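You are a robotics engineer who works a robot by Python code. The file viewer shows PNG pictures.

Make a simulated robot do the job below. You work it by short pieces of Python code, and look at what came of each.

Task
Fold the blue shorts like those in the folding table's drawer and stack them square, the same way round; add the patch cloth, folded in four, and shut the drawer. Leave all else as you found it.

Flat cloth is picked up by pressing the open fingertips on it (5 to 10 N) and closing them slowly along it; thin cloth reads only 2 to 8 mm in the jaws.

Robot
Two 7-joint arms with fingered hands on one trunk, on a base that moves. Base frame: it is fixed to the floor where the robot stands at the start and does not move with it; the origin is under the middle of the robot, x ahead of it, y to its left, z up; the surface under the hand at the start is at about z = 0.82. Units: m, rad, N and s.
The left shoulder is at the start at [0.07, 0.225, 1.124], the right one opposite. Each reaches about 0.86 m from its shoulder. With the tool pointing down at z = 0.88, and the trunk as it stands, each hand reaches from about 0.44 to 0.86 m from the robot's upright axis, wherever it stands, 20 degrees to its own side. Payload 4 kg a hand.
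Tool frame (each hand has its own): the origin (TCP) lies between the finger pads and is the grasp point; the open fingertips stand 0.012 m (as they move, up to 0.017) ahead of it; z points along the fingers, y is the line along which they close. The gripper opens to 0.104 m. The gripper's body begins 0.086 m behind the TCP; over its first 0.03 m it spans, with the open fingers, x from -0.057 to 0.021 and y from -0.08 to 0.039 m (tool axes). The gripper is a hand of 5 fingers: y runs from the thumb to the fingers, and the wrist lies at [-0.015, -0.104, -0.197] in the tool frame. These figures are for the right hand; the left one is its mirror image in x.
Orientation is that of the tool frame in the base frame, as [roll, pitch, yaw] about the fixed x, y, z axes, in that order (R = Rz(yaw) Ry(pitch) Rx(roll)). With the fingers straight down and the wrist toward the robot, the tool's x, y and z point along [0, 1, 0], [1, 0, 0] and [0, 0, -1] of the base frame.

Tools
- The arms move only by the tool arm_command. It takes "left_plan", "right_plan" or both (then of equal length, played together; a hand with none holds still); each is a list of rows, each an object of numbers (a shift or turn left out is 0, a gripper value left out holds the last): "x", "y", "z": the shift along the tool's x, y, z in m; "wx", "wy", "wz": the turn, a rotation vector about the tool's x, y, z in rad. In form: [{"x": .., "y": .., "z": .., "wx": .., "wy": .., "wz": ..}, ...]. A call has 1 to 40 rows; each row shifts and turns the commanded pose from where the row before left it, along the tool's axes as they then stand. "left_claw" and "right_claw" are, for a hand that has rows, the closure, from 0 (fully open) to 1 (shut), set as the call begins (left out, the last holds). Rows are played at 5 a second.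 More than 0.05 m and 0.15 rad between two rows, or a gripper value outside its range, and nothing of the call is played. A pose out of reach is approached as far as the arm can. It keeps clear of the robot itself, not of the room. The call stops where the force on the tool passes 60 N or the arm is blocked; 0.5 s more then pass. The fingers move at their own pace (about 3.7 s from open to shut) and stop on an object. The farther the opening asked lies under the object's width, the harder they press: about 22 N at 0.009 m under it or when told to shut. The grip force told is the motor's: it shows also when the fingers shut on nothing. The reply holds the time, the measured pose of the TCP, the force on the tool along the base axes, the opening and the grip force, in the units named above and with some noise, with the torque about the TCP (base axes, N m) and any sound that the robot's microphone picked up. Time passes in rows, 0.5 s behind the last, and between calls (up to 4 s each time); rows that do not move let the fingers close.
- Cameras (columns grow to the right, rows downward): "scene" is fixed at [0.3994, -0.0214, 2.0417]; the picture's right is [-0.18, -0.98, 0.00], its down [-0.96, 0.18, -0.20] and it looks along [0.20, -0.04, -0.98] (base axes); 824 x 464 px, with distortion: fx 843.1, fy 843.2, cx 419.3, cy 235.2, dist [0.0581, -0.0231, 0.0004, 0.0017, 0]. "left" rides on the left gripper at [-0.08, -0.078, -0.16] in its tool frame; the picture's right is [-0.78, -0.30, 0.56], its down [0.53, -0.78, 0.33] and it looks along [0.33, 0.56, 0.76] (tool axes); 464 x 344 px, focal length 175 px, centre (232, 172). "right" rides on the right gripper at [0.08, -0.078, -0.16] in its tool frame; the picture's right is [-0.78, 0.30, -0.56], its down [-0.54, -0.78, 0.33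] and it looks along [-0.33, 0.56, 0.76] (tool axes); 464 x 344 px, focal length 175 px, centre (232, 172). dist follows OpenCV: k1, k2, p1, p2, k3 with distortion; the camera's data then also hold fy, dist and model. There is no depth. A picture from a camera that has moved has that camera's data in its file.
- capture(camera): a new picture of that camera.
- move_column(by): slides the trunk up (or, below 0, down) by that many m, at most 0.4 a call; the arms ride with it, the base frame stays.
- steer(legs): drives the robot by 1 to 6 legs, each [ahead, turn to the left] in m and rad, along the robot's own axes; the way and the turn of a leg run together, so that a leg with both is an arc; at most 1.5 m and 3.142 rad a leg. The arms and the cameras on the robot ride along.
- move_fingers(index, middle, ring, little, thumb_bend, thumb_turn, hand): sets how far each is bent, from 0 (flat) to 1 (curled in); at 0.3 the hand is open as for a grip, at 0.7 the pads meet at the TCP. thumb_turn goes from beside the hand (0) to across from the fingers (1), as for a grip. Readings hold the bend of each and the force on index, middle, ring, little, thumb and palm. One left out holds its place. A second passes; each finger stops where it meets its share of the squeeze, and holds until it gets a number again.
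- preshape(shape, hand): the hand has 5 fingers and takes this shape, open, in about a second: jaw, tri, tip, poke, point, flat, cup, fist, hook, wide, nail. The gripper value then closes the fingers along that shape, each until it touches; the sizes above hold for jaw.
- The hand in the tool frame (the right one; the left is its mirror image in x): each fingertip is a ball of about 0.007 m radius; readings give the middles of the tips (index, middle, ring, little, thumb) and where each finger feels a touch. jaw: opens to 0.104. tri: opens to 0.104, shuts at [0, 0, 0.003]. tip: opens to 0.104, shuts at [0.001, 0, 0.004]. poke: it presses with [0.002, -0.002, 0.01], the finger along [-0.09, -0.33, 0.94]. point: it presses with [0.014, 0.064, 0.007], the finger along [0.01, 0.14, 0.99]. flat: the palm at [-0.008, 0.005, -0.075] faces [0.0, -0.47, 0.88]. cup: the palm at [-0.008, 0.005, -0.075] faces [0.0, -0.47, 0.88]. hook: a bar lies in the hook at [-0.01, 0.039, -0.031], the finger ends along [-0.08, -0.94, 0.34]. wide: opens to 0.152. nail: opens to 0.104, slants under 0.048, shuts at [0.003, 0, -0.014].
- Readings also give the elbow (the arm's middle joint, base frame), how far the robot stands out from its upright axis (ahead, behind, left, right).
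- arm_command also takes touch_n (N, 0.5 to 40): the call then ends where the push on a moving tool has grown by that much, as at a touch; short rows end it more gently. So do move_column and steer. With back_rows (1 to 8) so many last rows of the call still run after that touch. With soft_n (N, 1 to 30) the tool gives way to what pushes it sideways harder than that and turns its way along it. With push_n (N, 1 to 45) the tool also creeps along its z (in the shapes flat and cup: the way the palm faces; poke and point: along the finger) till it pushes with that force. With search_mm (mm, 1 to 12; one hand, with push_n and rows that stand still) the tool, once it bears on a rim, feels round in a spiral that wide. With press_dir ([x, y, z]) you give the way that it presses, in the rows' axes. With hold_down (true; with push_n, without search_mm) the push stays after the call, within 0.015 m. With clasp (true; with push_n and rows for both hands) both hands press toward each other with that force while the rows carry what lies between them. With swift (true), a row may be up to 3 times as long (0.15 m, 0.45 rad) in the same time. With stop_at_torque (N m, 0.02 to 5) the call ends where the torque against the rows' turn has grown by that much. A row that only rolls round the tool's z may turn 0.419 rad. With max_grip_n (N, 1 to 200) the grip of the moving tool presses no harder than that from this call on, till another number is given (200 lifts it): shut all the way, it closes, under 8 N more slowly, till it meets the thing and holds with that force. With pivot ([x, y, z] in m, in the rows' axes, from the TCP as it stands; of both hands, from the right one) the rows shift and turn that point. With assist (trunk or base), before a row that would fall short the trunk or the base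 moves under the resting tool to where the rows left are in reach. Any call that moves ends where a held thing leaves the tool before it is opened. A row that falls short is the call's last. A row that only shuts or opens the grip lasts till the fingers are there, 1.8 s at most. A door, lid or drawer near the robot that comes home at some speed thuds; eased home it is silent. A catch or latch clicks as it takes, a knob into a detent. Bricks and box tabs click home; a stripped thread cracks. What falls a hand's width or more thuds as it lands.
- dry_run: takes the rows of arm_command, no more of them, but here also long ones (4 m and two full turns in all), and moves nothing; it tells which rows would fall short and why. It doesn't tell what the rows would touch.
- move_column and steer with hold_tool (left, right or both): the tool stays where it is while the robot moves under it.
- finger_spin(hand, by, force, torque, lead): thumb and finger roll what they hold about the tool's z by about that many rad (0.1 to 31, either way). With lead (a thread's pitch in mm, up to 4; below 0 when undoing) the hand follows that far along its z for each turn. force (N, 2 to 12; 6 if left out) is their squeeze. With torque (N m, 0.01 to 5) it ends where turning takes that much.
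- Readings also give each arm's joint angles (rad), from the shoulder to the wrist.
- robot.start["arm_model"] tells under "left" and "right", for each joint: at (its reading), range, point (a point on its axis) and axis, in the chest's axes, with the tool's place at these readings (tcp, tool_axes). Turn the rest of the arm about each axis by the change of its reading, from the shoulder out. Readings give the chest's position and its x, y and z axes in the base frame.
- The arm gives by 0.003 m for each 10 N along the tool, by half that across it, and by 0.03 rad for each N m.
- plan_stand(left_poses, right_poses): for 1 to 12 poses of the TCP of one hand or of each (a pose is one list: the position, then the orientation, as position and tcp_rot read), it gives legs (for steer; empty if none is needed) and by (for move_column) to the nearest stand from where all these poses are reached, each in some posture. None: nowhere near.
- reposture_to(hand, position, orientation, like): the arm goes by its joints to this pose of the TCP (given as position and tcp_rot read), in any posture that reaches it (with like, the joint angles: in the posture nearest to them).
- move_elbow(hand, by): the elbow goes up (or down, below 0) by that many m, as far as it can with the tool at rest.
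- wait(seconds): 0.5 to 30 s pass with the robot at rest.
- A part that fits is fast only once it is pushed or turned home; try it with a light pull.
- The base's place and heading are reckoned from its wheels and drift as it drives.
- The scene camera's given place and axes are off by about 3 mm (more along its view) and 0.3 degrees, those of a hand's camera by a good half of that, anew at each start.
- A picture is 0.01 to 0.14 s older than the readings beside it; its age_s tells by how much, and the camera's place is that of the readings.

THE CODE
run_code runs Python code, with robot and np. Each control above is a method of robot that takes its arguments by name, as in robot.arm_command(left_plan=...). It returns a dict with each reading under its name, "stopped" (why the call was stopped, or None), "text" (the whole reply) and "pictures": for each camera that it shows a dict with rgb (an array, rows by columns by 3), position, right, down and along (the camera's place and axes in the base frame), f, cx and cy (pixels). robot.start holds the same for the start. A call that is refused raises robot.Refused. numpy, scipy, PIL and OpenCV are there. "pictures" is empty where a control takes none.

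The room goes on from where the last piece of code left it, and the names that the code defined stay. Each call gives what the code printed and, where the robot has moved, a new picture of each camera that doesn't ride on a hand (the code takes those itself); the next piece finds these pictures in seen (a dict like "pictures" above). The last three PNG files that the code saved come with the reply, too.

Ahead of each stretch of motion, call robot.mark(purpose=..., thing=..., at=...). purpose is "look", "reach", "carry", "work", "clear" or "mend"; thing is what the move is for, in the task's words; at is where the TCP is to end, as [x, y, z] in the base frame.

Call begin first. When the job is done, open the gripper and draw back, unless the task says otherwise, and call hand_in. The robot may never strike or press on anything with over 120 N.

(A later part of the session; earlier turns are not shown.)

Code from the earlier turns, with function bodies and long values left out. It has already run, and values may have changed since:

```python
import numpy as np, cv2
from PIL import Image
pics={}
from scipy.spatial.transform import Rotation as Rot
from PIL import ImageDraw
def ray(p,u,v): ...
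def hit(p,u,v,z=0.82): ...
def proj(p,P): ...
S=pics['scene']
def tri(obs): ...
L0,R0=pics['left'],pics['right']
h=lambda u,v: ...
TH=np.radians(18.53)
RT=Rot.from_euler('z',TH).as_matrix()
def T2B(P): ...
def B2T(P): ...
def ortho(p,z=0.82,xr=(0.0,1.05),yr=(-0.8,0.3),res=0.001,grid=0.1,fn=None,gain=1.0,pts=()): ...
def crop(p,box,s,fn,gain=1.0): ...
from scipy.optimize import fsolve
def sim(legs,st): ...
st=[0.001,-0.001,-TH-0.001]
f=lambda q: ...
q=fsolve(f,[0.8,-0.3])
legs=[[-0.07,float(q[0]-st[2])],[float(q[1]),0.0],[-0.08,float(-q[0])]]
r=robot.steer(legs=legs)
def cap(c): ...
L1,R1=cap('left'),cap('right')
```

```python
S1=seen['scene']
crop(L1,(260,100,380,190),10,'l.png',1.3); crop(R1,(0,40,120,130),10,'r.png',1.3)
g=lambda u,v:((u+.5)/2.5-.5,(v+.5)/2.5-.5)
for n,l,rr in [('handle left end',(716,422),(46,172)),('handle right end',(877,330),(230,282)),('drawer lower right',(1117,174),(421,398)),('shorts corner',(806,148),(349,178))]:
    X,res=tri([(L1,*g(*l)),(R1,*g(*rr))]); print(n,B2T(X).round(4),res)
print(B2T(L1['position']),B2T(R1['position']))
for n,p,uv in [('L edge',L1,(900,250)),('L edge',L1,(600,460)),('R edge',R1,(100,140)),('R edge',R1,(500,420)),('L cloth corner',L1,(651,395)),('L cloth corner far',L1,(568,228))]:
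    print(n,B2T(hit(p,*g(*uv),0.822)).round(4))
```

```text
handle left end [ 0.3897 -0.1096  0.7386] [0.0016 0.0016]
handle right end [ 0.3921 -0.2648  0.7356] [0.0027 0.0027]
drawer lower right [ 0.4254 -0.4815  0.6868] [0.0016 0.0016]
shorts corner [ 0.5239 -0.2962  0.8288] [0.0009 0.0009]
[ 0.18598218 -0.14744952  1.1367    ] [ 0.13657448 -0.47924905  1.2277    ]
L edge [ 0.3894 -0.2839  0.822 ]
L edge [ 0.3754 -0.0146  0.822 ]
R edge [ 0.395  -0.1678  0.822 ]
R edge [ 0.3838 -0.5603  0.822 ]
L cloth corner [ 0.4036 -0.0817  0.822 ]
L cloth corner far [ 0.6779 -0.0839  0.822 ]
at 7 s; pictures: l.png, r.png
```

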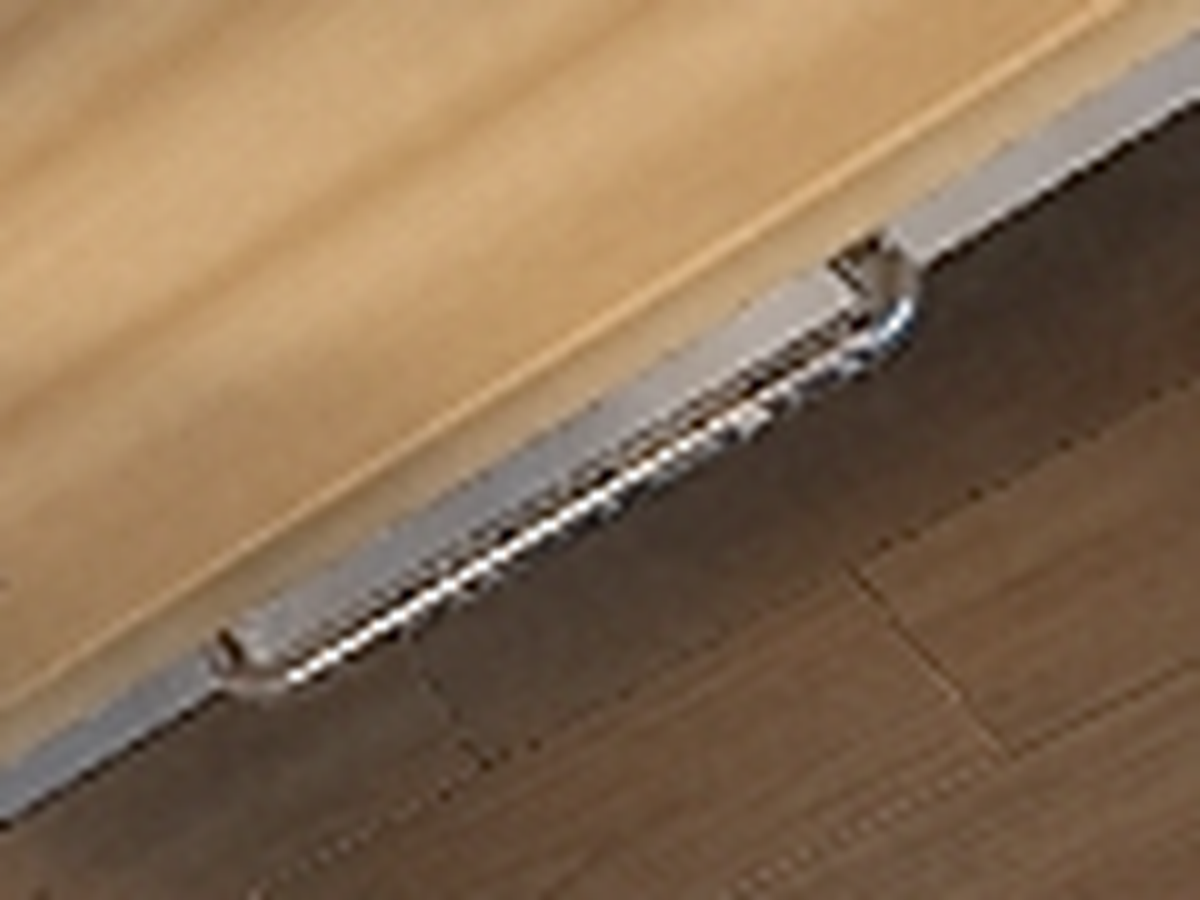

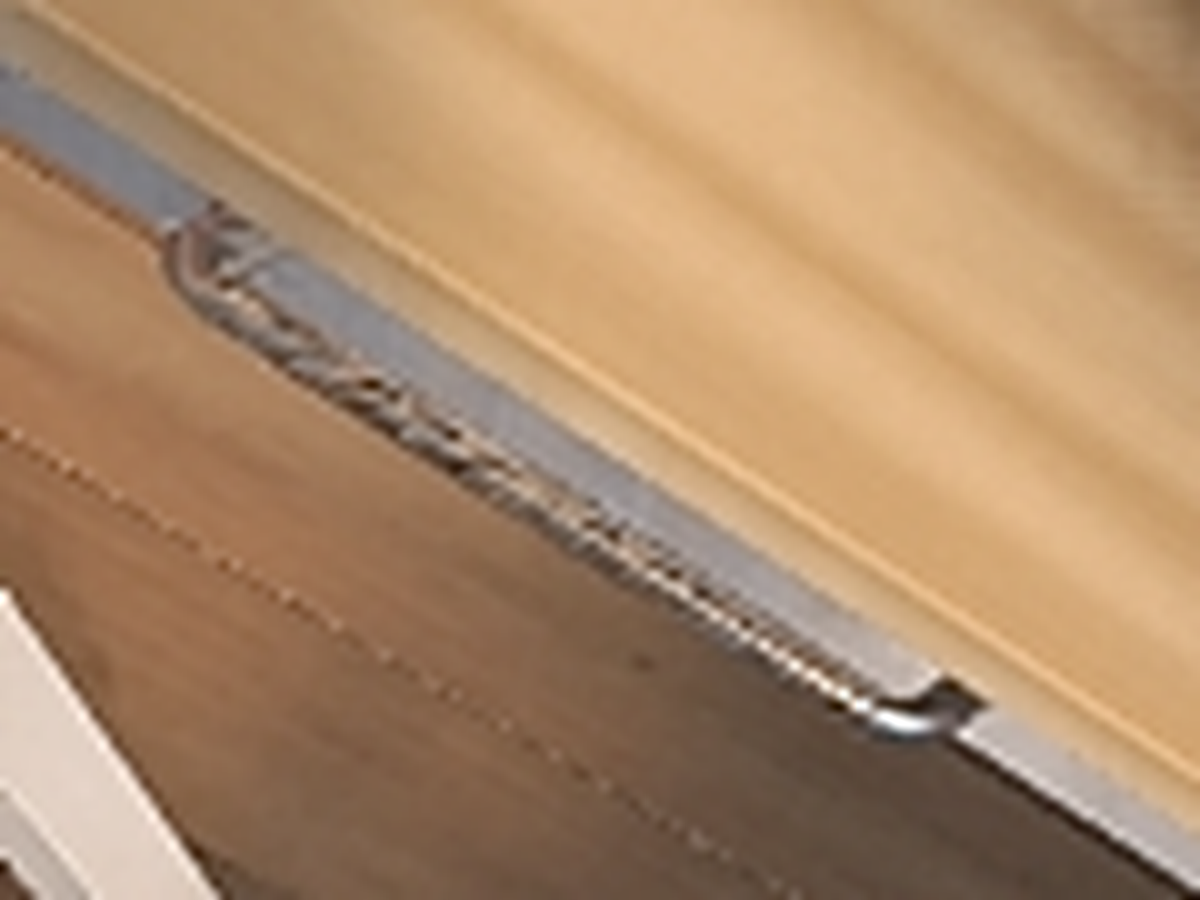

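```python
from scipy.spatial.transform import Slerp
from scipy.interpolate import PchipInterpolator
state={'r':r}
def upd(rr):
    state['r']=rr; return rr
def pose(h,rr=None):
    rr=rr or state['r']
    return B2T(rr[h+'_position']), RT.T@Rot.from_euler('xyz',rr[h+'_tcp_rot']).as_matrix()
DOWN=np.array([[0,1,0],[1,0,0],[0,0,-1.]]).T
def ori(yaw=0,tilt=0,roll=0):
    # yaw about up; tilt: fingers swing forward (towards tool y); roll: about the horizontal finger line
    return Rot.from_euler('z',yaw,degrees=True).as_matrix()@Rot.from_euler('x',roll,degrees=True).as_matrix()@Rot.from_euler('y',-tilt,degrees=True).as_matrix()@DOWN
def dense(start,wps,n=400):
    Ps=[np.array(start[0],float)]; Rs=[start[1]]
    for w in wps:
        Ps.append(np.array(w[0],float) if w[0] is not None else Ps[-1]); Rs.append(w[1] if w[1] is not None else Rs[-1])
    return np.array(Ps),Rot.from_matrix(np.array(Rs))
def to_rows(start,Ps,Rs):
    rows=[]; p,R=np.array(start[0],float),start[1]
    for p2,R2 in zip(Ps,Rs):
        d=R.T@(p2-p); w=Rot.from_matrix(R.T@R2).as_rotvec()
        rows.append(dict(x=float(d[0]),y=float(d[1]),z=float(d[2]),wx=float(w[0]),wy=float(w[1]),wz=float(w[2]))); p,R=p2,R2
    return rows
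def plan(paths,step=0.035,astep=0.12,starts=None,smooth=True,ease=True,nmin=1):
    """paths: {hand:[(pos,R),...]} with equal numbers of waypoints"""
    starts=starts or {}
    D={h:dense(starts.get(h) or pose(h),w) for h,w in paths.items()}
    m=len(next(iter(D.values()))[0])
    seg=np.zeros(m-1)
    for h,(Ps,Rs) in D.items():
        seg=np.maximum(seg,np.linalg.norm(np.diff(Ps,axis=0),axis=1)/step)
        seg=np.maximum(seg,(Rs[:-1].inv()*Rs[1:]).magnitude()/astep)
    seg=np.maximum(seg,1e-3); t=np.r_[0,np.cumsum(seg)]
    n=max(nmin,int(np.ceil(t[-1]))+(1 if ease and t[-1]>1.5 else 0))
    while True:
        w=np.ones(n)
        if ease and n>2: w[0]=0.55; w[-1]=0.45
        ts=np.minimum(np.cumsum(w)/w.sum()*t[-1],t[-1]); out={}; ok=True; trs={}
        for h,(Ps,Rs) in D.items():
            P=PchipInterpolator(t,Ps)(ts) if smooth else np.stack([np.interp(ts,t,Ps[:,k]) for k in range(3)],-1)
            Rr=Slerp(t,Rs)(ts).as_matrix()
            rows=to_rows((Ps[0],Rs[0].as_matrix()),P,Rr); out[h+'_plan']=rows; trs[h]=(P,Rr)
            for q in rows:
                if np.linalg.norm([q['x'],q['y'],q['z']])>0.0495 or np.linalg.norm([q['wx'],q['wy'],q['wz']])>0.149: ok=False
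        if ok: break
        n+=1
    state['trs']=trs
    return out
def show(rr=None):
    rr=rr or state['r']
    print('t',rr['clock'],'stopped:',rr['stopped'])
    for h in ('left','right'):
        p,R=pose(h,rr)
        print(h,p.round(4),'y',R[:,1].round(2),'z',R[:,2].round(2),'F',B2T(rr[h+'_ft_force']).round(1),'w',rr[h+'_gripper_width'],'grip',rr[h+'_finger_force'],'ff',rr[h+'_finger forces'],'q',np.round(rr[h+'_joint angles'],2),'elb',B2T(rr[h+'_elbow']).round(2))
    b=rr['robot x, y, heading']; print('base',B2T([b[0],b[1],0])[:2].round(3),round(np.degrees(b[2]-TH),1),'chest z',rr['chest position'][2])
    for k in rr:
        if k not in robot.start and k not in ('taken',): print(k,':',rr[k])
def go(paths,step=0.035,astep=0.12,starts=None,smooth=True,ease=True,nmin=1,hold=0,**kw):
    pl=plan(paths,step,astep,starts,smooth,ease,nmin)
    for k in pl: pl[k]=pl[k]+[dict(x=0.)]*hold
    rr=upd(robot.arm_command(**pl,**kw)); show(rr); return rr
def dry(paths,**kw):
    pl=plan(paths,**kw); print('rows',len(next(iter(pl.values())))); print(robot.dry_run(**pl)['text'])
def mark(p,thing,at): robot.mark(purpose=p,thing=thing,at=[float(v) for v in T2B(at)])
def bp(p,R): return [float(v) for v in T2B(p)]+[float(v) for v in Rot.from_matrix(RT@R).as_euler('xyz')]
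show()
for tilt in (75,85):
    O=ori(0,tilt)
    dry({'left':[([0.28,-0.18,0.76],O),([0.395,-0.19,0.737],O),([0.15,-0.19,0.737],O)]})
    print(robot.plan_stand(left_poses=[bp([x,-0.19,0.737],O) for x in (0.395,0.3,0.2,0.1)])['text'])
```

```text
t 7.3 stopped: None
left [ 0.2624 -0.0659  0.9764] y [1.   0.01 0.  ] z [ 0.  0. -1.] F [ 0.4 -0.4 -1.4] w 0.1036 grip 0.0 ff [0.0, 0.1, 0.1, 0.1, 0.0, 0.1] q [ 1.09  0.68 -0.75  1.84  0.79 -1.69  0.76] elb [-0.02  0.15  1.01]
right [ 0.2157 -0.5582  1.0678] y [ 1.    0.01 -0.  ] z [-0. -0. -1.] F [-0.  -0.3 -0.5] w 0.1036 grip 0.0 ff [0.0, 0.0, 0.0, 0.0, 0.1, 0.1] q [ 1.32  0.99 -0.78  1.93 -1.99  1.71 -2.42] elb [-0.06 -0.77  1.09]
base [-0.324 -0.279] 0.9 chest z 1.1238
rows 32
every row is in reach
left fingertips at the last pose, as now bent (base frame): [[0.221, -0.133, 0.793], [0.217, -0.116, 0.793], [0.208, -0.101, 0.795], [0.185, -0.093, 0.797], [0.19, -0.137, 0.68]]
legs: []
by: -0.2
rows 34
left hand would fall short: row 22, 23 (row 22: the arm is stretched; short by 0.01 m and 0.0 rad; another posture of the arm reaches the last pose; with assist the robot looks for a place from which the rows are in reach)
left fingertips at the last pose, as now bent (base frame): [[0.212, -0.136, 0.795], [0.208, -0.12, 0.796], [0.199, -0.105, 0.797], [0.176, -0.097, 0.796], [0.199, -0.134, 0.678]]
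legs: []
by: -0.3
at 7 s; pictures: scene
```

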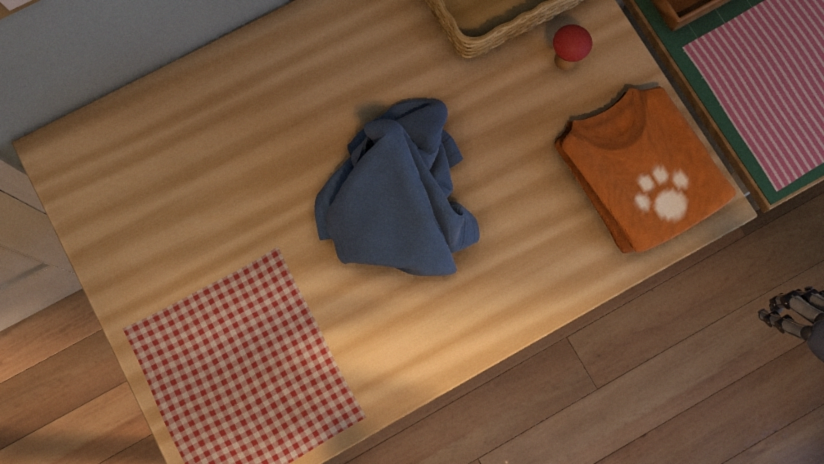

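```python
for tilt in (75,80):
    O=ori(0,tilt)
    dry({'left':[([0.28,-0.18,0.76],O),([0.397,-0.19,0.737],O),([0.03,-0.19,0.737],O)]},step=0.045)
AM=robot.start['arm_model']
def fk(h,q):
    m=AM[h]; R=np.eye(3); t=np.zeros(3); pts=[]
    for i in range(7):
        pts.append(R@np.array(m['point'][i])+t)
        Ri=Rot.from_rotvec(np.array(m['axis'][i])*(q[i]-m['at'][i])).as_matrix(); c=np.array(m['point'][i])
        t=R@(c-Ri@c)+t; R=R@Ri
    return R@np.array(m['tcp'])+t, R@np.array(m['tool_axes']).T, np.array(pts)
from scipy.optimize import least_squares
def ik(h,p,R,base,q0):
    # base: (X,Y,heading deg,chest z) in the table frame
    Rb=Rot.from_euler('z',base[2],degrees=True).as_matrix(); pc=Rb.T@(np.array(p)-[base[0],base[1],base[3]]); Rc=Rb.T@R
    lo,hi=np.array(AM[h]['range']).T
    def f(q):
        a,B,_=fk(h,q); return np.r_[(a-pc)*10,Rot.from_matrix(Rc.T@B).as_rotvec(),0.02*(q-q0)]
    s=least_squares(f,np.clip(q0,lo+0.031,hi-0.031),bounds=(lo+0.03,hi-0.03))
    e=f(s.x); pts=fk(h,s.x)[2]@Rb.T+[base[0],base[1],base[3]]
    return s.x,np.linalg.norm(e[:3])/10,np.linalg.norm(e[3:6]),pts
q=np.array(r['left_joint angles'])
for x in (0.3,0.397,0.3,0.2,0.1,0.05):
    q,e1,e2,pts=ik('left',[x,-0.19,0.737],ori(0,78),(-0.324,-0.279,0.9,1.05),q); print(x,q.round(2),round(e1,4),round(e2,3),pts[3].round(2),pts[5].round(2))
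```

```text
rows 46
Traceback (most recent call last):
  File "code8", line 4, in <module>
    dry({'left':[([0.28,-0.18,0.76],O),([0.397,-0.19,0.737],O),([0.03,-0.19,0.737],O)]},step=0.045)
    ~~~^^^^^^^^^^^^^^^^^^^^^^^^^^^^^^^^^^^^^^^^^^^^^^^^^^^^^^^^^^^^^^^^^^^^^^^^^^^^^^^^^^^^^^^^^^^^
  File "code7", line 64, in dry
    pl=plan(paths,**kw); print('rows',len(next(iter(pl.values())))); print(robot.dry_run(**pl)['text'])
                                                                           ~~~~~~~~~~~~~^^^^^^
Refused: the rows must be a list of 1 to 40 entries
at 7 s; pictures: none, as the robot has not moved
```

```python
def plan(paths,step=0.035,astep=0.12,starts=None,smooth=True,ease=True,nmin=1):
    starts=starts or {}
    D={h:dense(starts.get(h) or pose(h),w) for h,w in paths.items()}
    m=len(next(iter(D.values()))[0])
    def cost(DD):
        seg=0
        for h,(Ps,Rs) in DD.items():
            seg=np.maximum(seg,np.linalg.norm(np.diff(Ps,axis=0),axis=1)/step)
            seg=np.maximum(seg,(Rs[:-1].inv()*Rs[1:]).magnitude()/astep)
        return seg
    t=np.r_[0,np.cumsum(np.maximum(cost(D),1e-3))]
    def ev(ts):
        return {h:((PchipInterpolator(t,Ps)(ts) if smooth else np.stack([np.interp(ts,t,Ps[:,k]) for k in range(3)],-1)),Slerp(t,Rs)(ts)) for h,(Ps,Rs) in D.items()}
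    tt=np.linspace(0,t[-1],600); tt[-1]=t[-1]; s=np.r_[0,np.cumsum(np.maximum(cost(ev(tt)),1e-9))]
    n=max(nmin,int(np.ceil(s[-1]-1e-6))+(1 if ease and s[-1]>1.5 else 0))
    w=np.ones(n)
    if ease and n>2: w[0]=0.55; w[-1]=0.45
    ts=np.minimum(np.interp(np.cumsum(w)/w.sum()*s[-1],s,tt),t[-1])
    E=ev(ts); out={}; state['trs']={}
    for h,(P,Rr) in E.items():
        out[h+'_plan']=to_rows((D[h][0][0],D[h][1][0].as_matrix()),P,Rr.as_matrix()); state['trs'][h]=(P,Rr.as_matrix())
    return out
for tilt in (75,80):
    O=ori(0,tilt)
    dry({'left':[([0.28,-0.18,0.76],O),([0.397,-0.19,0.737],O),([0.03,-0.19,0.737],O)]},step=0.045)
AM=robot.start['arm_model']
def fk(h,q):
    m=AM[h]; R=np.eye(3); t=np.zeros(3); pts=[]
    for i in range(7):
        pts.append(R@np.array(m['point'][i])+t)
        Ri=Rot.from_rotvec(np.array(m['axis'][i])*(q[i]-m['at'][i])).as_matrix(); c=np.array(m['point'][i])
        t=R@(c-Ri@c)+t; R=R@Ri
    return R@np.array(m['tcp'])+t, R@np.array(m['tool_axes']).T, np.array(pts)
from scipy.optimize import least_squares
def ik(h,p,R,base,q0):
    Rb=Rot.from_euler('z',base[2],degrees=True).as_matrix(); pc=Rb.T@(np.array(p)-[base[0],base[1],base[3]]); Rc=Rb.T@R
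    lo,hi=np.array(AM[h]['range']).T
    def f(q):
        a,B,_=fk(h,q); return np.r_[(a-pc)*10,Rot.from_matrix(Rc.T@B).as_rotvec(),0.02*(q-q0)]
    s=least_squares(f,np.clip(q0,lo+0.031,hi-0.031),bounds=(lo+0.03,hi-0.03))
    e=f(s.x); pts=fk(h,s.x)[2]@Rb.T+[base[0],base[1],base[3]]
    return s.x,np.linalg.norm(e[:3])/10,np.linalg.norm(e[3:6]),pts
q=np.array(r['left_joint angles'])
for x in (0.3,0.397,0.3,0.2,0.1,0.05):
    q,e1,e2,pts=ik('left',[x,-0.19,0.737],ori(0,78),(-0.324,-0.279,0.9,1.05),q); print(x,q.round(2),round(e1,4),round(e2,3),pts[3].round(2),pts[5].round(2))
```

```text
rows 23
every row is in reach
left fingertips at the last pose, as now bent (base frame): [[0.107, -0.171, 0.793], [0.103, -0.154, 0.794], [0.094, -0.139, 0.796], [0.072, -0.131, 0.798], [0.076, -0.175, 0.68]]
rows 24
left hand would fall short: row 15 (row 15: the arm is stretched; short by 0.003 m and 0.0 rad; another posture of the arm reaches the last pose; with assist the robot looks for a place from which the rows are in reach)
left fingertips at the last pose, as now bent (base frame): [[0.103, -0.172, 0.794], [0.098, -0.156, 0.795], [0.089, -0.141, 0.797], [0.066, -0.133, 0.797], [0.08, -0.173, 0.679]]
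0.3 [ 0.93  0.39 -1.87  1.37 -1.12 -1.56  2.24] 0.0 0.002 [-0.01  0.06  0.86] [ 0.09 -0.18  0.68]
0.397 [ 0.98  0.21 -1.83  0.93 -1.08 -1.35  2.45] 0.0 0.0 [0.01 0.   0.86] [ 0.18 -0.17  0.68]
0.3 [ 0.93  0.39 -1.87  1.36 -1.12 -1.56  2.24] 0.0 0.0 [-0.01  0.06  0.86] [ 0.09 -0.17  0.68]
0.2 [ 0.84  0.48 -1.94  1.66 -1.23 -1.75  2.07] 0.0 0.0 [-0.04  0.09  0.84] [-0.01 -0.17  0.68]
0.1 [ 0.73  0.51 -2.03  1.84 -1.4  -1.92  1.9 ] 0.0 0.0 [-0.07  0.1   0.82] [-0.11 -0.17  0.68]
0.05 [ 0.64  0.52 -2.06  1.9  -1.53 -1.98  1.81] 0.0 0.0 [-0.09  0.1   0.81] [-0.16 -0.17  0.68]
at 7 s; pictures: scene
```

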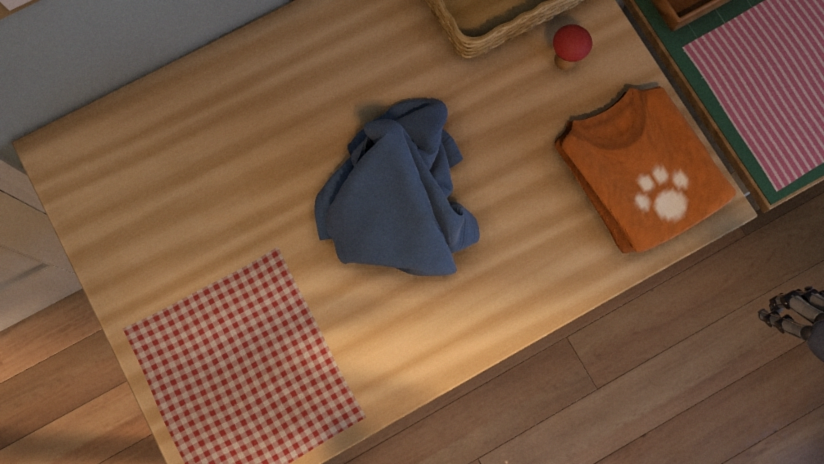

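```python
mark('reach',"the drawer's handle",[0.40,-0.19,0.737])
upd(robot.move_column(by=-0.1))
OH=ori(0,80)
go({'left':[([0.28,-0.15,0.78],ori(0,45)),([0.325,-0.19,0.745],OH)]},left_claw=0.55)
print(state['r']['left_fingertips'])
L2=cap('left'); crop(L2,None,2.5,'l.png',1.4)
```

```text
t 12.1 stopped: None
left [ 0.3247 -0.1898  0.7444] y [0.17 0.   0.99] z [ 0.99  0.   -0.17] F [-1.2  3.1 -4. ] w 0.0464 grip 0.2 ff [0.1, 0.0, 0.0, 0.1, 0.0, 0.0] q [ 0.54  0.35 -1.13  1.35 -1.62 -1.09  2.14] elb [-0.09  0.05  0.76]
right [ 0.2159 -0.5584  0.9677] y [ 1.    0.01 -0.  ] z [-0. -0. -1.] F [0.3 1.1 0.1] w 0.1036 grip 0.1 ff [0.1, 0.0, 0.0, 0.0, 0.1, 0.0] q [ 1.32  0.99 -0.78  1.93 -1.99  1.71 -2.42] elb [-0.06 -0.77  0.99]
base [-0.324 -0.279] 0.9 chest z 1.024
left joints allow a turn about the tool's z of : [5.411, -1.745]
[[-0.0066, 0.03, 0.0047], [0.011, 0.0295, 0.0042], [0.0274, 0.0299, -0.0003], [0.0423, 0.0344, -0.0125], [0.0003, -0.0305, 0.0027]]
at 12 s; pictures: scene, l.png
```

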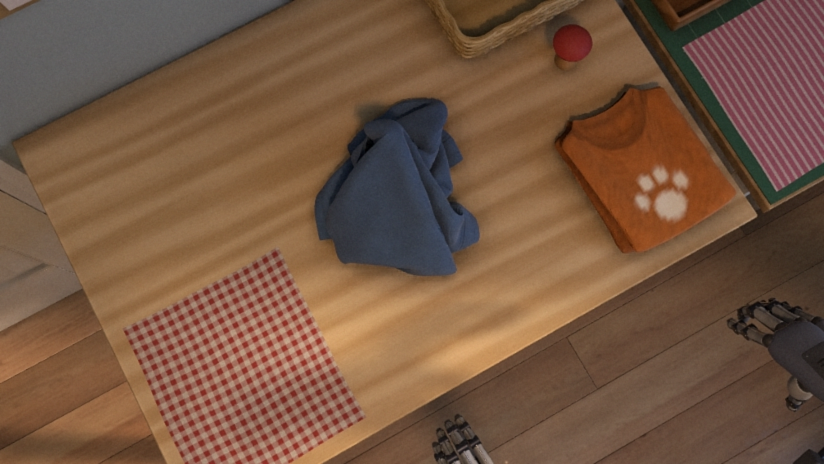

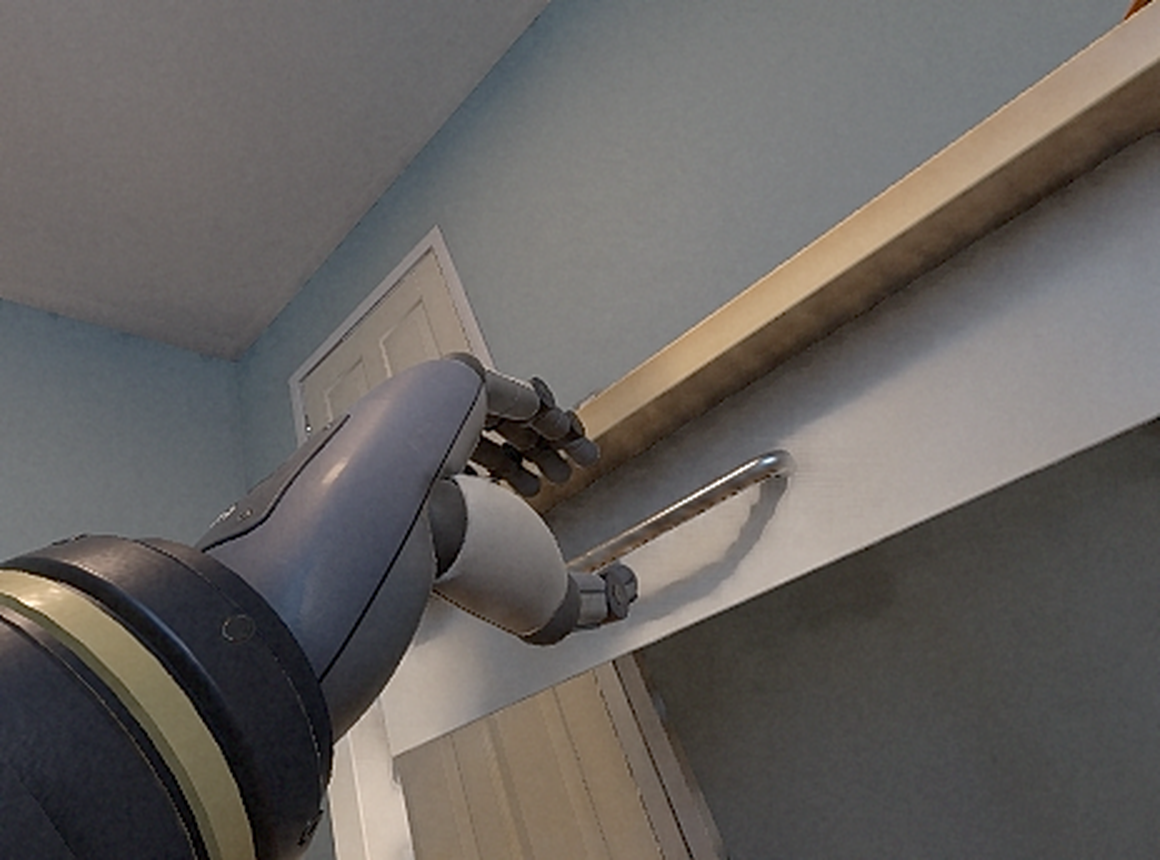

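```python
def line3(p,a,b,p2,c,d):
    n1=np.cross(ray(p,*a),ray(p,*b)); n2=np.cross(ray(p2,*c),ray(p2,*d))
    n1=B2T(n1); n2=B2T(n2); o1=B2T(p['position']); o2=B2T(p2['position'])
    out=[]
    for Y in (-0.14,-0.24):
        A=np.array([[n1[0],n1[2]],[n2[0],n2[2]]]); bb=np.array([n1@o1-n1[1]*Y,n2@o2-n2[1]*Y])
        s=np.linalg.solve(A,bb); out.append([s[0],Y,s[1]])
    return np.round(out,4)
cl=lambda u,v:(260+(u+.5)/10-.5,100+(v+.5)/10-.5)
print('bar',line3(L2,g(600,556),g(745,474),L1,cl(330,658),cl(840,358)))
print('top lower edge',line3(L2,g(640,411),g(1100,97),L1,cl(100,706),cl(1100,94)))
print('top upper edge',line3(L2,g(640,367),g(1100,37),L1,cl(100,636),cl(1000,70)))
print('drawer lower edge',line3(L2,g(700,619),g(1100,444),L1,cl(100,762),cl(1100,160)))
```

```text
bar [[ 0.3903 -0.14    0.7373]
 [ 0.389  -0.24    0.738 ]]
top lower edge [[ 0.3796 -0.14    0.795 ]
 [ 0.3786 -0.24    0.7956]]
top upper edge [[ 0.3804 -0.14    0.819 ]
 [ 0.3796 -0.24    0.8193]]
drawer lower edge [[ 0.4264 -0.14    0.6847]
 [ 0.4263 -0.24    0.684 ]]
at 12 s; pictures: none, as the robot has not moved
```

```python
mark('reach',"the drawer's handle",[0.397,-0.192,0.735])
go({'left':[([0.36,-0.192,0.737],OH),([0.397,-0.192,0.735],OH)]},step=0.015,left_claw=0.68,touch_n=10)
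if state['r']['stopped'] is None:
    upd(robot.arm_command(left_plan=[dict(x=0)]*4,left_claw=1.0)); show()
print(state['r']['text'])
L2=cap('left'); crop(L2,None,2.5,'l.png',1.4)
```

```text
t 15.3 stopped: None
left [ 0.3967 -0.1924  0.7341] y [0.17 0.   0.99] z [ 0.99 -0.01 -0.17] F [-3.5  1.2 -4.1] w 0.0352 grip 0.1 ff [0.0, 1.4, 0.1, 0.1, 0.1, 0.1] q [ 0.7   0.21 -1.14  0.98 -1.66 -1.05  2.36] elb [-0.04  0.    0.78]
right [ 0.216  -0.5586  0.9675] y [ 1.    0.01 -0.  ] z [-0. -0. -1.] F [0.3 1.1 0. ] w 0.1036 grip 0.1 ff [0.1, 0.1, 0.0, 0.0, 0.1, 0.0] q [ 1.32  0.99 -0.78  1.93 -1.99  1.71 -2.42] elb [-0.06 -0.77  0.99]
base [-0.324 -0.279] 0.9 chest z 1.024
left_touch : [None, [0.0109, 0.0568, -0.0298], None, None, None]
left joints allow a turn about the tool's z of : [1.396, -1.571]
t 18.0 stopped: None
left [ 0.3978 -0.1918  0.733 ] y [ 0.18 -0.01  0.98] z [ 0.98 -0.   -0.18] F [ 1.2  2.9 -1. ] w 0.0 grip 22.1 ff [1.3, 0.0, 0.3, 4.4, 16.9, 0.0] q [ 0.7   0.21 -1.14  0.98 -1.66 -1.04  2.35] elb [-0.04  0.    0.78]
right [ 0.2164 -0.5584  0.9673] y [ 1.    0.01 -0.  ] z [-0. -0. -1.] F [0.3 1.1 0. ] w 0.1036 grip 0.0 ff [0.0, 0.1, 0.0, 0.1, 0.0, 0.0] q [ 1.32  0.99 -0.78  1.93 -1.99  1.71 -2.42] elb [-0.06 -0.77  0.99]
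base [-0.324 -0.279] 0.9 chest z 1.0239
left_mean force : [-2.0, 0.44, -2.41]
left_touch : [[-0.0086, 0.0078, -0.012], None, [0.0266, 0.0048, -0.0086], [0.0428, 0.0079, -0.0119], [-0.0014, -0.0018, -0.0057]]
right_mean force : [-0.14, 1.12, -0.01]
left joints allow a turn about the tool's z of : [1.396, -1.571]
clock: 18.0
left_position: [0.4381, -0.0554, 0.733]
left_tcp_rot: [1.749, -0.007, 1.89]
left_ft_force: [0.2, 3.1, -1.0]
left_mean force: [-2.0, 0.44, -2.41]
left_torque: [0.25, -0.17, -0.32]
left_gripper_width: 0.0
left_finger_force: 22.1
left_shape: jaw
left_bend: [0.71, 0.72, 0.71, 0.68, 0.7, 1.0]
left_finger forces: [1.3, 0.0, 0.3, 4.4, 16.9, 0.0]
left_fingertips: [[-0.0079, 0.0037, 0.0033], [0.0105, 0.0002, 0.0024], [0.0268, 0.0065, -0.0024], [0.0428, 0.0122, -0.0115], [-0.0014, -0.0024, 0.0015]]
left_touch: [[-0.0086, 0.0078, -0.012], -, [0.0266, 0.0048, -0.0086], [0.0428, 0.0079, -0.0119], [-0.0014, -0.0018, -0.0057]]
left_joint angles: [0.696, 0.208, -1.145, 0.977, -1.662, -1.044, 2.353]
left_elbow: [-0.042, -0.013, 0.779]
right_position: [0.3827, -0.4607, 0.9673]
right_tcp_rot: [-3.14, 0.0, 1.908]
right_ft_force: [-0.1, 1.1, 0.0]
right_mean force: [-0.14, 1.12, -0.01]
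right_torque: [-0.12, -0.23, -0.02]
right_gripper_width: 0.1036
right_finger_force: 0.0
right_shape: jaw
right_bend: [0.3, 0.3, 0.3, 0.3, 0.3, 0.97]
right_finger forces: [0.0, 0.1, 0.0, 0.1, 0.0, 0.0]
right_fingertips: [[0.006, 0.0581, 0.0038], [-0.0105, 0.0591, 0.0041], [-0.0276, 0.0582, 0.0], [-0.0428, 0.0571, -0.0187], [-0.0005, -0.0589, 0.0019]]
right_joint angles: [1.321, 0.988, -0.775, 1.929, -1.993, 1.714, -2.421]
right_elbow: [0.188, -0.746, 0.99]
left joints allow a turn about the tool's z of: [1.396, -1.571]
trunk travel left (down, up): [-0.519, 0.421]
robot x, y, heading: [-0.2188, -0.3673, 0.339]
stands out: [0.74, 0.27, 0.36, 0.57]
chest position: [-0.2204, -0.3668, 1.0239]
chest axes: [[0.9437, 0.3309, -0.0007], [-0.3309, 0.9437, 0.0001], [0.0007, 0.0001, 1.0]]
at 18 s; pictures: scene, l.png
```

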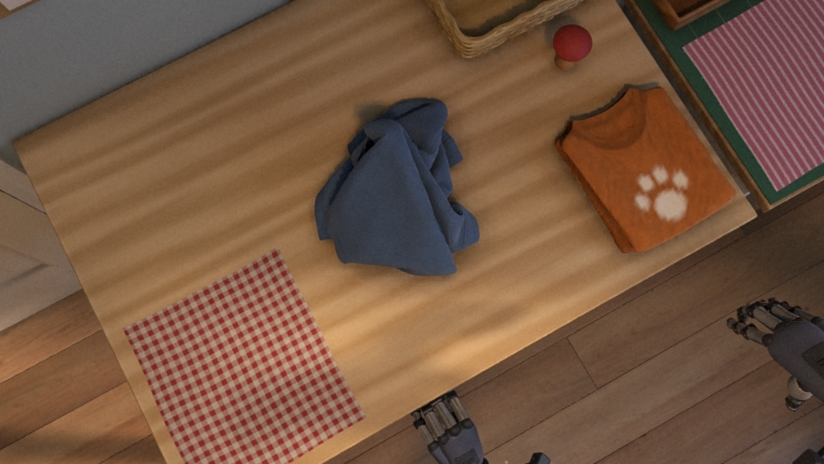

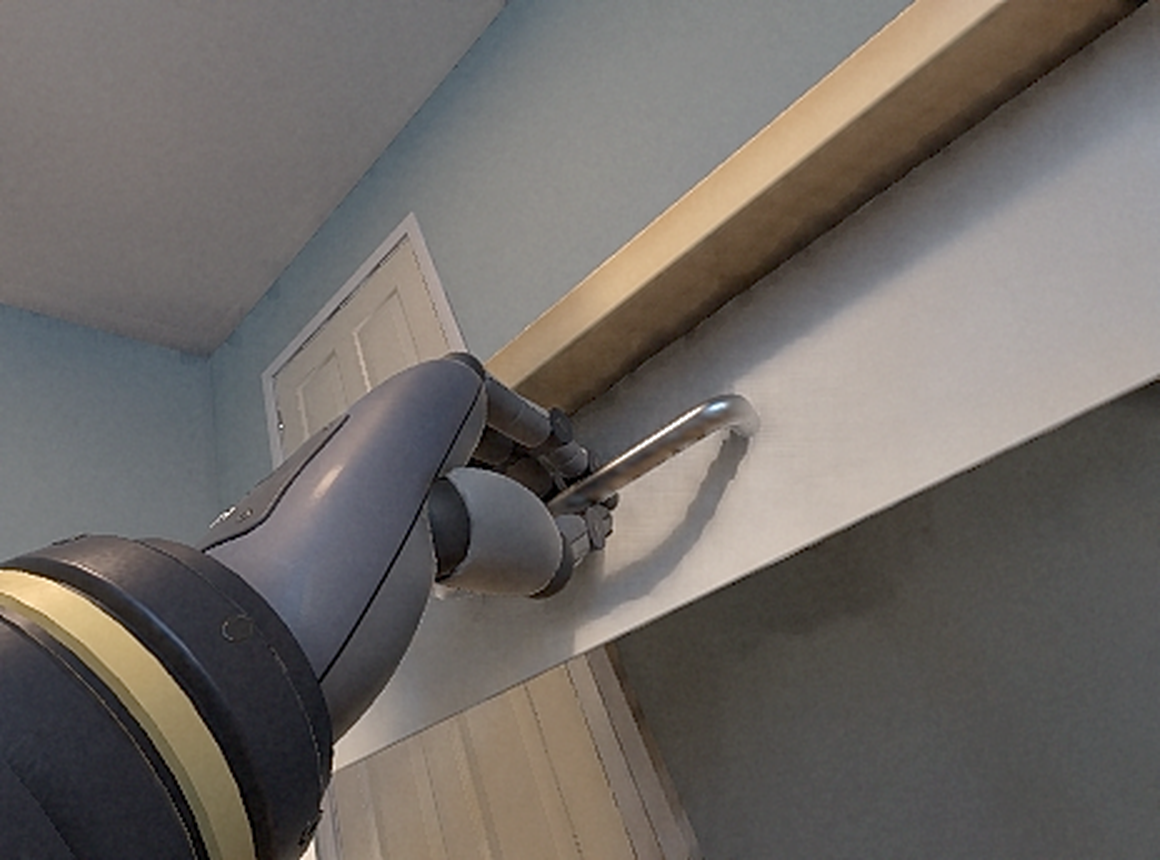

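```python
p,R=pose('left')
mark('work',"the folding table's drawer",[p[0]-0.24,p[1],p[2]])
go({'left':[([p[0]-0.24,p[1]+0.001,p[2]],None)]},step=0.02,soft_n=10)
R2=cap('right'); crop(R2,None,2.5,'r.png',1.4)
```

```text
t 21.2 stopped: None
left [ 0.1572 -0.1915  0.733 ] y [ 0.18 -0.01  0.98] z [ 0.98 -0.01 -0.18] F [ 1.1  0.5 -3.2] w 0.0 grip 22.1 ff [1.4, 0.0, 0.6, 3.6, 18.0, 0.0] q [ 0.21  0.51 -1.19  1.79 -1.75 -1.26  1.94] elb [-0.19  0.1   0.74]
right [ 0.2164 -0.5584  0.9673] y [ 1.    0.01 -0.  ] z [-0. -0. -1.] F [0.2 1.2 0.1] w 0.1036 grip 0.0 ff [0.0, 0.0, 0.0, 0.0, 0.0, 0.0] q [ 1.32  0.99 -0.78  1.93 -1.99  1.71 -2.42] elb [-0.06 -0.77  0.99]
base [-0.324 -0.279] 0.9 chest z 1.024
left_touch : [[-0.0083, 0.008, -0.0116], None, [0.0268, 0.0052, -0.0086], [0.0438, 0.0082, -0.0132], [-0.0013, -0.0021, -0.0049]]
left joints allow a turn about the tool's z of : [4.538, -2.094]
at 21 s; pictures: scene, r.png
```

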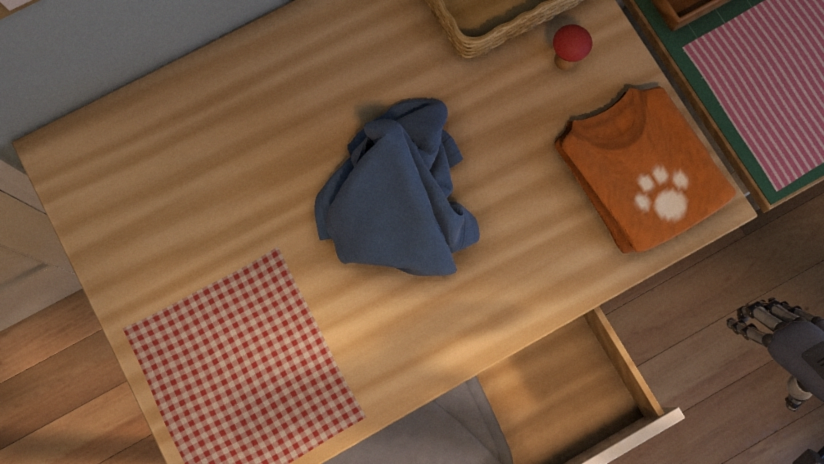

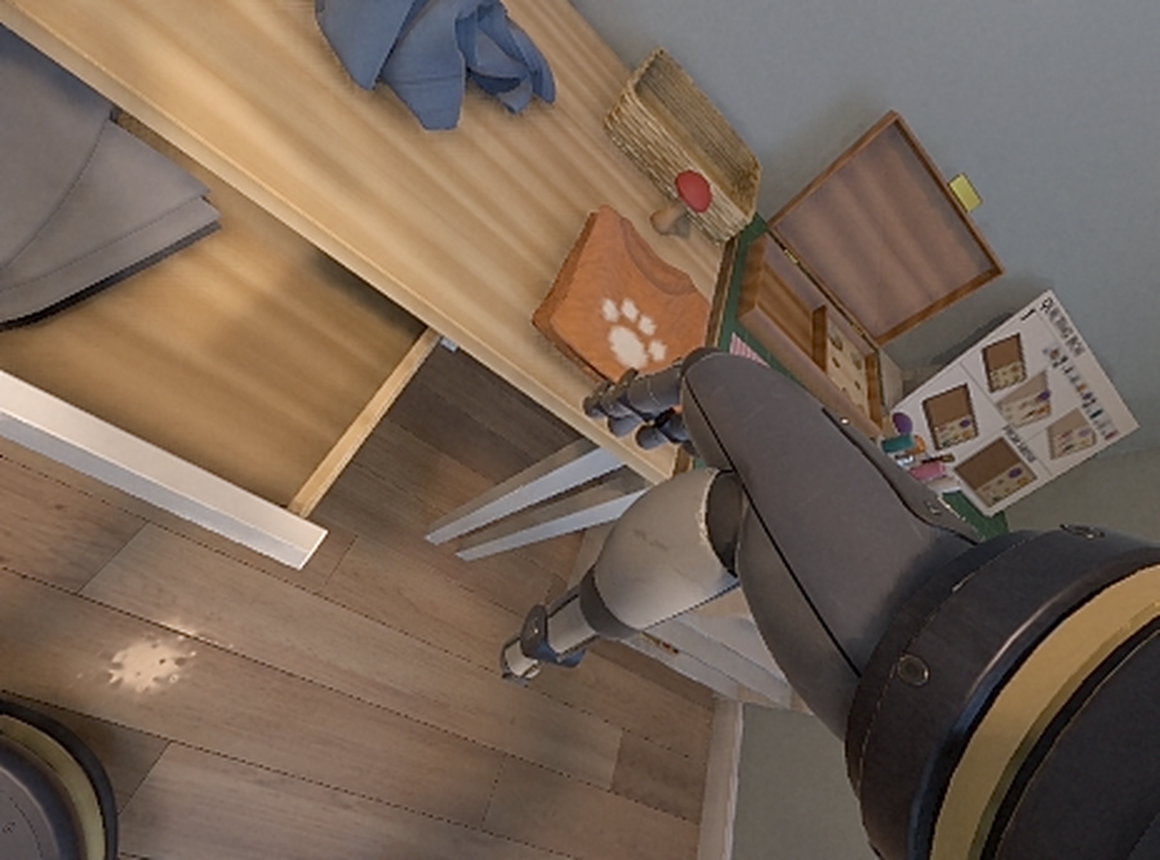

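```python
ortho(R2,z=0.715,xr=(0.1,0.6),yr=(-0.55,0.15),res=0.0006,fn='o.png',gain=1.4,grid=0.05)
ortho(seen['scene'],z=0.715,xr=(0.1,0.6),yr=(-0.55,0.15),res=0.0006,fn='o2.png',gain=1.6,grid=0.05)
```

```text
at 21 s; pictures: o.png, o2.png
```

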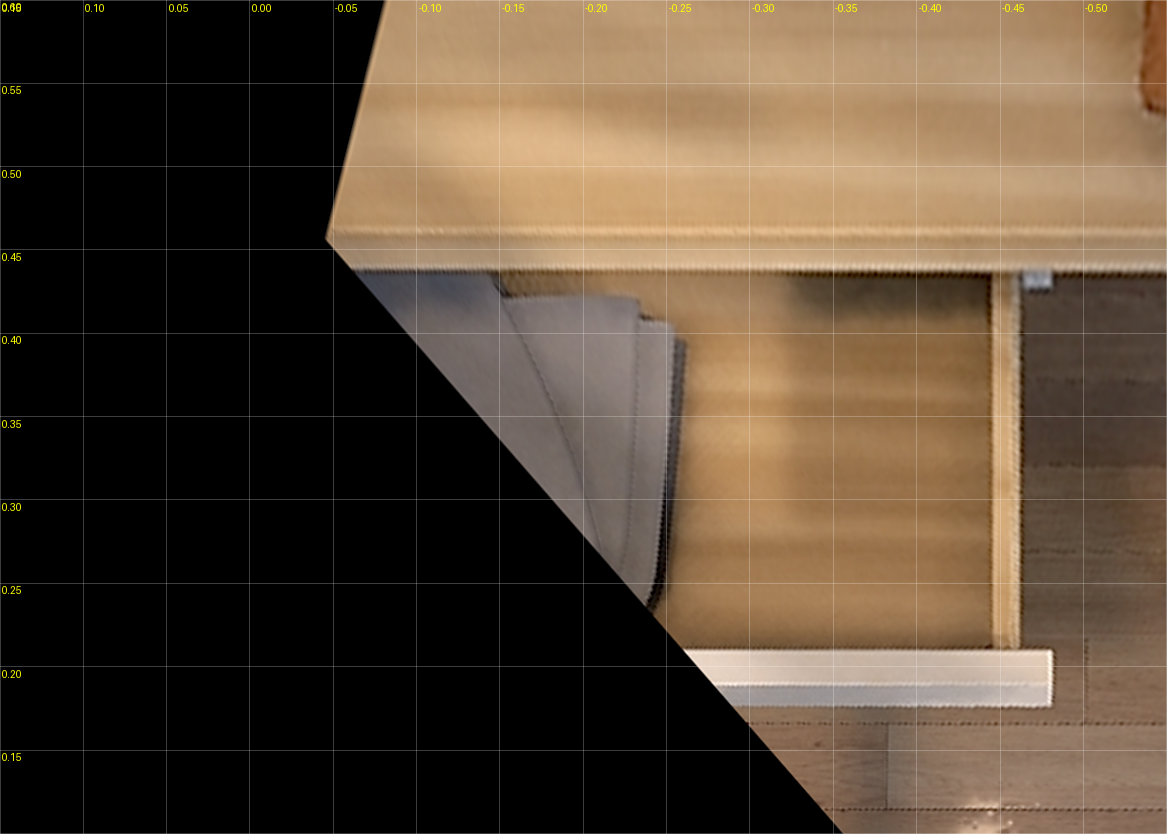

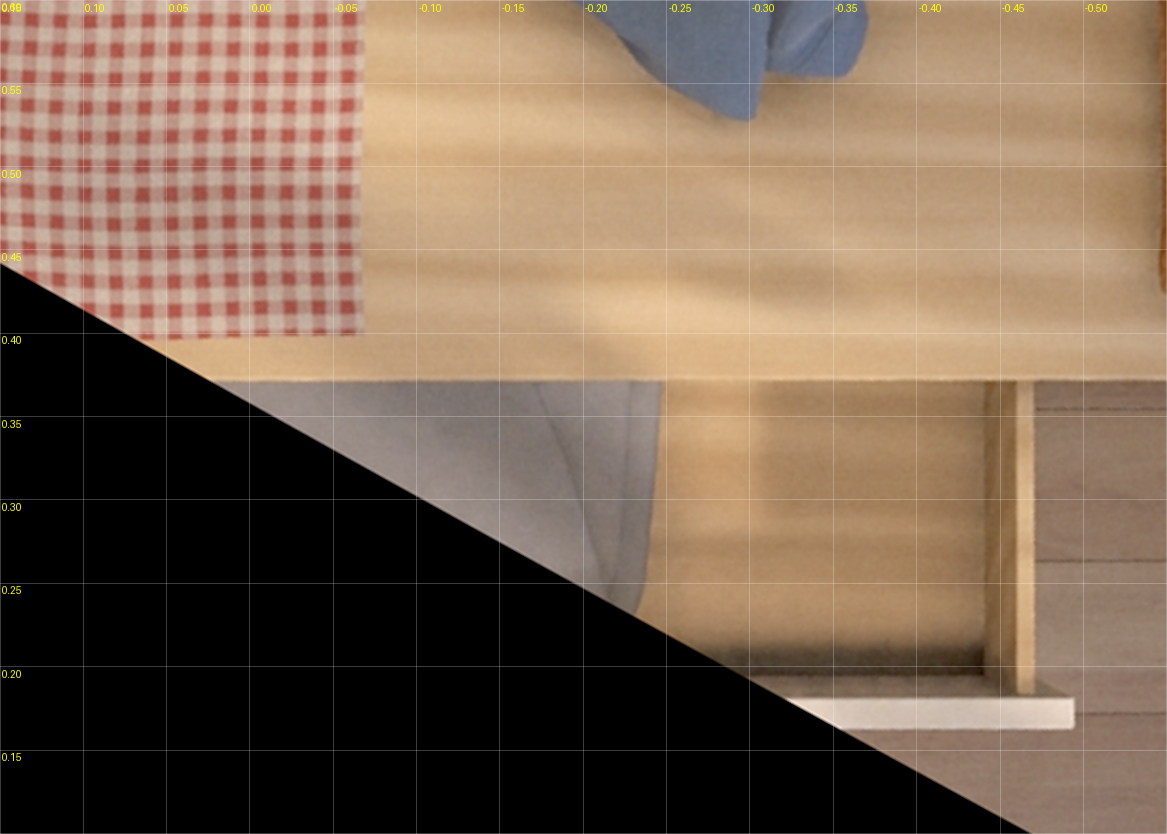

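```python
p,R=pose('left')
mark('work',"the folding table's drawer",[0.03,p[1],p[2]])
go({'left':[([0.03,p[1]+0.0005,p[2]],None)]},step=0.012,touch_n=12)
R2=cap('right'); crop(R2,None,2.5,'r.png',1.4)
ortho(R2,z=0.715,xr=(0.0,0.5),yr=(-0.55,0.15),res=0.0006,fn='o.png',gain=1.4,grid=0.05);
```

```text
t 26.7 stopped: None
left [ 0.0299 -0.1913  0.733 ] y [ 0.17 -0.01  0.98] z [ 0.98 -0.   -0.17] F [ 4.   0.6 -5.3] w 0.0 grip 22.2 ff [1.3, 0.1, 0.5, 3.6, 18.9, 0.0] q [-0.02  0.59 -1.31  1.97 -1.96 -1.42  1.84] elb [-0.26  0.12  0.74]
right [ 0.2163 -0.5583  0.9674] y [ 1.    0.01 -0.  ] z [-0. -0. -1.] F [0.2 1.3 0.1] w 0.1036 grip 0.0 ff [0.0, 0.0, 0.0, 0.0, 0.1, 0.1] q [ 1.32  0.99 -0.78  1.93 -1.99  1.71 -2.42] elb [-0.06 -0.77  0.99]
base [-0.324 -0.279] 0.9 chest z 1.024
left_touch : [[-0.0085, 0.008, -0.0123], None, [0.0268, 0.0049, -0.0092], [0.0426, 0.0073, -0.0129], [-0.001, -0.0021, -0.0052]]
left joints allow a turn about the tool's z of : [1.745, -1.92]
at 27 s; pictures: scene, r.png, o.png
```

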